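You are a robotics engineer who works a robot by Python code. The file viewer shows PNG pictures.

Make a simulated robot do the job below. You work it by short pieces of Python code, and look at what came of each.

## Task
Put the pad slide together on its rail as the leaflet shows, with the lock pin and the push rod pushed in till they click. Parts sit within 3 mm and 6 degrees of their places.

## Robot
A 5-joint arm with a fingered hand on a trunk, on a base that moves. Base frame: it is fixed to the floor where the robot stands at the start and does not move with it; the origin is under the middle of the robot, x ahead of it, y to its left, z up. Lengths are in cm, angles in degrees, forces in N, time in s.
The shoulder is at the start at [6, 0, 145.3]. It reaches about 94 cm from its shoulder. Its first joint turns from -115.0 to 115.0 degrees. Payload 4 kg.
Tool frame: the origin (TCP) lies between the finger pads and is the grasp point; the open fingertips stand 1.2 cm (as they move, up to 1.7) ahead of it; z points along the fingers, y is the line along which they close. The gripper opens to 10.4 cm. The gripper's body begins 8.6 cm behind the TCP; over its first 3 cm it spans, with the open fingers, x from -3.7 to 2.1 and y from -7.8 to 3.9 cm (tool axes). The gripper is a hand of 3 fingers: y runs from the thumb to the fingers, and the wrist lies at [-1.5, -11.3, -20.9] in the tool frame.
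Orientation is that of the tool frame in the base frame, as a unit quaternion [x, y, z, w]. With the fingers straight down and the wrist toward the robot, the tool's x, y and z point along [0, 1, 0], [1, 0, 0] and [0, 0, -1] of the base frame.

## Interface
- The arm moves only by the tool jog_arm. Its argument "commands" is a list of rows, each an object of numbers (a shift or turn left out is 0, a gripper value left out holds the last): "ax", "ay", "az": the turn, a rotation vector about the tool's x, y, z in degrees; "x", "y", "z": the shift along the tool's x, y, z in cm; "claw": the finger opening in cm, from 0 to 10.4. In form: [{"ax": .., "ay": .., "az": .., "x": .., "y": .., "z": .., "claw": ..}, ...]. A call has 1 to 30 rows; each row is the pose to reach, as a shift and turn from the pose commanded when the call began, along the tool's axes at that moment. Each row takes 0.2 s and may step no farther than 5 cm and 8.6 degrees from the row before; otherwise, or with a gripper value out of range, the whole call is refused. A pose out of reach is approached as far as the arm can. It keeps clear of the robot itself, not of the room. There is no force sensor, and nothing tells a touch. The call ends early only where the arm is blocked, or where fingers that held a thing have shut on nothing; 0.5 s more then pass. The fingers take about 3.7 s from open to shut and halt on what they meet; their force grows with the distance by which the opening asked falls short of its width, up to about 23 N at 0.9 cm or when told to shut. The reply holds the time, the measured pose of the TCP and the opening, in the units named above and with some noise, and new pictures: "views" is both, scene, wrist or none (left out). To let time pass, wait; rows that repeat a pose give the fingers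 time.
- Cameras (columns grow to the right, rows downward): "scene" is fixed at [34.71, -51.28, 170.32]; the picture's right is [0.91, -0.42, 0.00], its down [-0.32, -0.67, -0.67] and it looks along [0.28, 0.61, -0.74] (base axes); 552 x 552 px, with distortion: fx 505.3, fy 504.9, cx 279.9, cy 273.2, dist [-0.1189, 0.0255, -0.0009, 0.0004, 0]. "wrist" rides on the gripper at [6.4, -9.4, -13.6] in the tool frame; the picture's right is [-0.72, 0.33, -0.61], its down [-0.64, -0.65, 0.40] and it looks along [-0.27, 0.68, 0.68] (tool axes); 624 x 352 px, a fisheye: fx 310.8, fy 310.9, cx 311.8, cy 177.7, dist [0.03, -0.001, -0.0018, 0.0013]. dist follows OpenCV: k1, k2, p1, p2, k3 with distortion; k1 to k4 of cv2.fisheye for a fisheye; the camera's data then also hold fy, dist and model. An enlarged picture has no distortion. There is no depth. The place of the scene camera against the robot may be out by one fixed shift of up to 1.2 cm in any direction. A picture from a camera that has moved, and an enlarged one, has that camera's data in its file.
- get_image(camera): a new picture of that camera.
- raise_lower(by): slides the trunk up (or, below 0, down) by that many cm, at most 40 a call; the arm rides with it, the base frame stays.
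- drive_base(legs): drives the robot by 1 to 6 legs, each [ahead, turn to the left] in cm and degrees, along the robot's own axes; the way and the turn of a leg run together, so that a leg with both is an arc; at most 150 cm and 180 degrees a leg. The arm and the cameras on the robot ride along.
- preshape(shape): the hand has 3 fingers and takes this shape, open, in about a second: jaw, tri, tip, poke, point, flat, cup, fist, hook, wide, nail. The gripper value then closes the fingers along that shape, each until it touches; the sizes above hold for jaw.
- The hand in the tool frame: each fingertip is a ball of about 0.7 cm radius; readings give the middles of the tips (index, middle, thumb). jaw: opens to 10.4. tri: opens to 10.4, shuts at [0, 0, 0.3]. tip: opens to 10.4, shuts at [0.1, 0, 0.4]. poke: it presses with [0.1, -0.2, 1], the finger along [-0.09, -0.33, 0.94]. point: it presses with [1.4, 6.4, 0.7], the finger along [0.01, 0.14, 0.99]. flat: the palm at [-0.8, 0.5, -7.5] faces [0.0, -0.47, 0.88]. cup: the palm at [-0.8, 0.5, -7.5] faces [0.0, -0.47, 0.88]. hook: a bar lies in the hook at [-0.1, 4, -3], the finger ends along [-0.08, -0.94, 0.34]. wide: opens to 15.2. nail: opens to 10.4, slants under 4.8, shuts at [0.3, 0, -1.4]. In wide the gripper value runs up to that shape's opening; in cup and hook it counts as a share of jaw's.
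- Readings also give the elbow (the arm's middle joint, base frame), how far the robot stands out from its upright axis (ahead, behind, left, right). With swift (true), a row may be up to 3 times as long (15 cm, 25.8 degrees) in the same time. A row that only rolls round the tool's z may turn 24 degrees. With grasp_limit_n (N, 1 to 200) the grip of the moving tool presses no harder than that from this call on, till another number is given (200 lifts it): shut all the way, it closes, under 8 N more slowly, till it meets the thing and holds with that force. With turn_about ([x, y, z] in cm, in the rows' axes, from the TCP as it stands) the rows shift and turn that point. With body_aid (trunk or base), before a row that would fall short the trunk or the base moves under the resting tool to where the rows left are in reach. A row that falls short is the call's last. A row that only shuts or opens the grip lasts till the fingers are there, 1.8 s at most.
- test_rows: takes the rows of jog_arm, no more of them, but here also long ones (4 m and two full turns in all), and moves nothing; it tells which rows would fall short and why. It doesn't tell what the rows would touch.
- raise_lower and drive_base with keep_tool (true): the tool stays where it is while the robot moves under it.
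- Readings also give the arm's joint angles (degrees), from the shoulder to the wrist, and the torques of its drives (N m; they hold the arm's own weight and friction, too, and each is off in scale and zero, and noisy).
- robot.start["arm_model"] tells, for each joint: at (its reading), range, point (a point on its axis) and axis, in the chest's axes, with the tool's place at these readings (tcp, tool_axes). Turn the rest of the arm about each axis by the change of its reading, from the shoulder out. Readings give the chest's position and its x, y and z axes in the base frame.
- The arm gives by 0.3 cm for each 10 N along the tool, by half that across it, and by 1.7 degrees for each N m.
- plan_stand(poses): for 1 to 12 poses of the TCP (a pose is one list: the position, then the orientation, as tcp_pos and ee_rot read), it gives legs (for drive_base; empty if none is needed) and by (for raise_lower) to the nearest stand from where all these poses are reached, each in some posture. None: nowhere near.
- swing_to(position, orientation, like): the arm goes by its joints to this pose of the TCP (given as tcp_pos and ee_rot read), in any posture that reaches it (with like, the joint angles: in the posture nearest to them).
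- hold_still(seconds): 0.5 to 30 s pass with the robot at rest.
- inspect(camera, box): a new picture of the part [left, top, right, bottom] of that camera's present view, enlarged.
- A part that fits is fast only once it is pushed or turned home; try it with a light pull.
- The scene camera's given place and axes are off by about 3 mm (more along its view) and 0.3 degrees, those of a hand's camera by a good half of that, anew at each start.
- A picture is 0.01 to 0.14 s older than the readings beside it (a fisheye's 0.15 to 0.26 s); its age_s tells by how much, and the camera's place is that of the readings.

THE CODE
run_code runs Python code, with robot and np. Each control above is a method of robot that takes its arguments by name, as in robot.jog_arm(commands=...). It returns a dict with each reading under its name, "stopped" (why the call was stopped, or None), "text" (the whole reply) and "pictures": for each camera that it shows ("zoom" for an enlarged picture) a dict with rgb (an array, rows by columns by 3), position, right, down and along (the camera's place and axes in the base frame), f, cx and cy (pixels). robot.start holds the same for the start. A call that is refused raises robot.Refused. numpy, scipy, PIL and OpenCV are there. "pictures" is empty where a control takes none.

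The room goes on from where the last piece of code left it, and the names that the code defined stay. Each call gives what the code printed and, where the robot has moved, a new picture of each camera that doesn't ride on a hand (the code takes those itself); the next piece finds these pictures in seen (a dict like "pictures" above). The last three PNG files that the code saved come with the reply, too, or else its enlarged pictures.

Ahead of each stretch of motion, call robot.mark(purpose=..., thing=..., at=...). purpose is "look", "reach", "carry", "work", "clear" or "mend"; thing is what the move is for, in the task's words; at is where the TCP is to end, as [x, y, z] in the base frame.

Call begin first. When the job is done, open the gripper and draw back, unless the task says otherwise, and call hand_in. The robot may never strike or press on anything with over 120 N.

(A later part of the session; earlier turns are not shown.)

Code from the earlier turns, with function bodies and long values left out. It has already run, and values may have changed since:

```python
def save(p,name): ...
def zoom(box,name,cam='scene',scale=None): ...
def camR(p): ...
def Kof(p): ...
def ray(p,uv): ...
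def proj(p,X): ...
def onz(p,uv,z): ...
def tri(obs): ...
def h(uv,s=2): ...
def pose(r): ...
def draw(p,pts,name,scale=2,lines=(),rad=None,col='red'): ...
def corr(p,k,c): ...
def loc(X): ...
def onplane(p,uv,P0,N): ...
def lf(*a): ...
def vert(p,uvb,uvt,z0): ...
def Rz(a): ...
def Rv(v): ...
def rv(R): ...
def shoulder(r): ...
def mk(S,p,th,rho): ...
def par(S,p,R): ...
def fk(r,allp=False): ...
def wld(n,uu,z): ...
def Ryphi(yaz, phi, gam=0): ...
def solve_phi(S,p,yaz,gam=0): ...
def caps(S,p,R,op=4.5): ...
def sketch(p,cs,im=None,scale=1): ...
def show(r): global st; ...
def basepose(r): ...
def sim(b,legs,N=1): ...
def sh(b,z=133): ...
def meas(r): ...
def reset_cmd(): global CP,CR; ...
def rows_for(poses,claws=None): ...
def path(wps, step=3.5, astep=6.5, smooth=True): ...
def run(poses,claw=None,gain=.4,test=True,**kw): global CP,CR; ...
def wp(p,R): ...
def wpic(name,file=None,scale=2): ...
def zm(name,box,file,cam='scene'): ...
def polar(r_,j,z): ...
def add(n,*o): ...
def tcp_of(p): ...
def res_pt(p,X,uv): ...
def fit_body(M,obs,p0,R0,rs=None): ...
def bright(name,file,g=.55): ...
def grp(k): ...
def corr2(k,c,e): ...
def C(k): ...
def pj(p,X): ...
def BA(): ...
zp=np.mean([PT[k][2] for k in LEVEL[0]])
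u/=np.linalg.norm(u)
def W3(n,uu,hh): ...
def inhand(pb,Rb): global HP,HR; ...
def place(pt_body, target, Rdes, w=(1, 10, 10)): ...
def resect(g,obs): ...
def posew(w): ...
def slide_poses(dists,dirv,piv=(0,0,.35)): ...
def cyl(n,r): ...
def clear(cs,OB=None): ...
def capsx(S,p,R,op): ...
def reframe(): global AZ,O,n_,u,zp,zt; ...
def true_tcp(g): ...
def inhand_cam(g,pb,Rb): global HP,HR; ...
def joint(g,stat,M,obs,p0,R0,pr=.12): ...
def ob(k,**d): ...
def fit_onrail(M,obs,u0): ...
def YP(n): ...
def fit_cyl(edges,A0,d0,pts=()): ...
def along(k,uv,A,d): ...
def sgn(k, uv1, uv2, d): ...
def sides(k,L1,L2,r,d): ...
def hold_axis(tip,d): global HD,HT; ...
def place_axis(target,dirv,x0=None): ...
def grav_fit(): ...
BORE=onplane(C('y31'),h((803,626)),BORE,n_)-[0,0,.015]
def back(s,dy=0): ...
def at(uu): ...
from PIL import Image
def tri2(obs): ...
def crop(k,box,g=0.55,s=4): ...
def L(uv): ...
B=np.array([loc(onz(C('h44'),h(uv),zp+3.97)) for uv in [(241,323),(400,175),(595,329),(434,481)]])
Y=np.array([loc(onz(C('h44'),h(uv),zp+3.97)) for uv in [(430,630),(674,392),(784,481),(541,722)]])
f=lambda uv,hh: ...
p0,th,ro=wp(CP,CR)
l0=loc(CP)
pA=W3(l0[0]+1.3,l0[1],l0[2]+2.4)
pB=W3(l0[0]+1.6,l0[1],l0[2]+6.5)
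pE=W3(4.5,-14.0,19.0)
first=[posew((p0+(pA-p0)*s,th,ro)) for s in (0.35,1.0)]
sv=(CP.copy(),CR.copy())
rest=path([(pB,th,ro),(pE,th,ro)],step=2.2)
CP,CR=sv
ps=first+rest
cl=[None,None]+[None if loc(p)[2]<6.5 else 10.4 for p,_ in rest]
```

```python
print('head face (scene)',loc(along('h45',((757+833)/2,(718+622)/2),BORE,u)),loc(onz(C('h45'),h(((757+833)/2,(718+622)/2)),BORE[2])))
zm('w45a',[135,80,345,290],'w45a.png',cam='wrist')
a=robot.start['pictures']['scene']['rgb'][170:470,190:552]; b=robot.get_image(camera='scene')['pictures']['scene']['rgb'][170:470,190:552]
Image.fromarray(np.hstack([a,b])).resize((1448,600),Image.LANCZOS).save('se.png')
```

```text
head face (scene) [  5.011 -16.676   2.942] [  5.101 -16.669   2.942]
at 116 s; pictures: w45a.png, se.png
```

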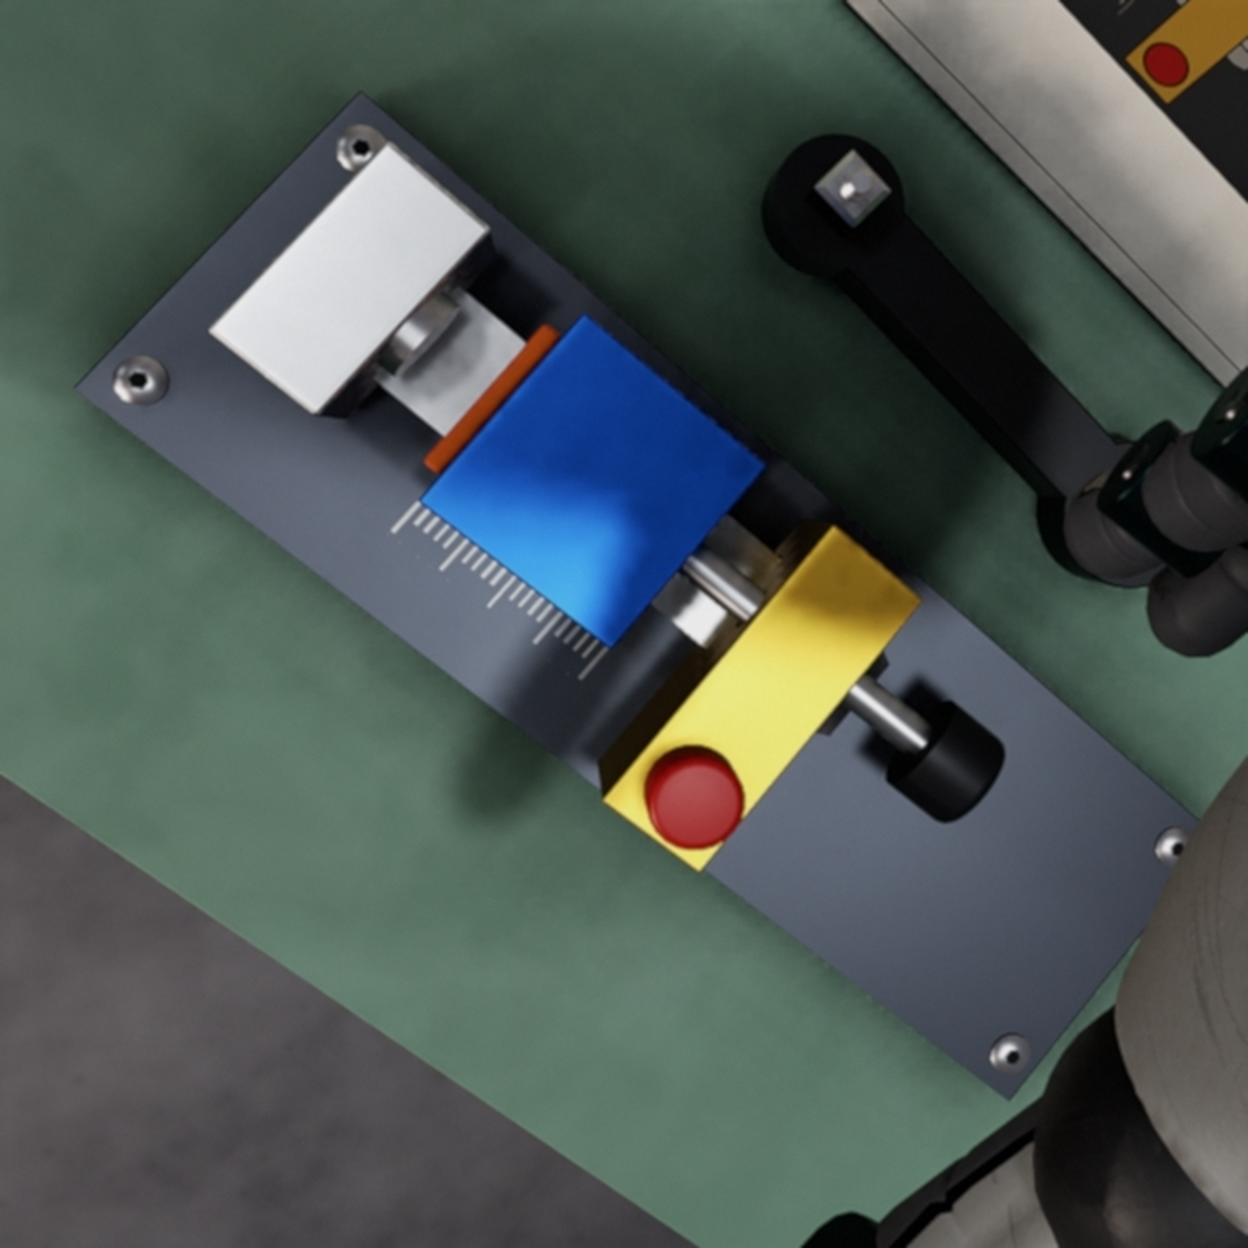

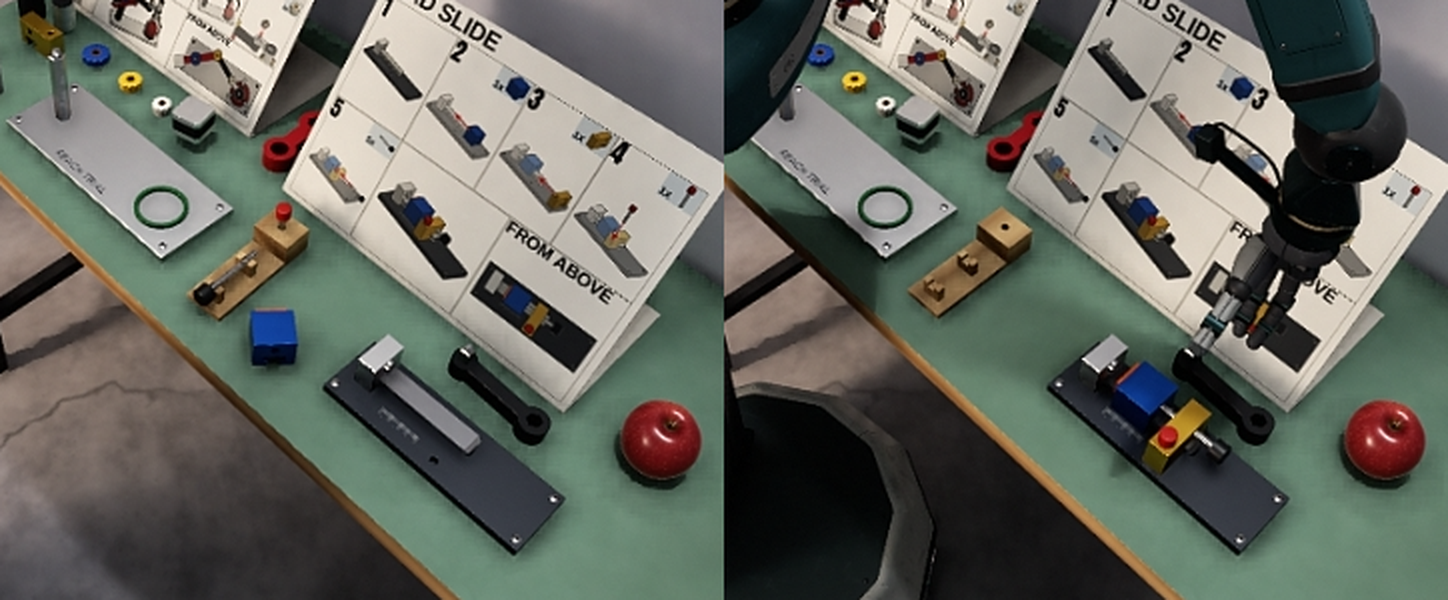

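Request:
hand_in()

```text
Handed in.
```

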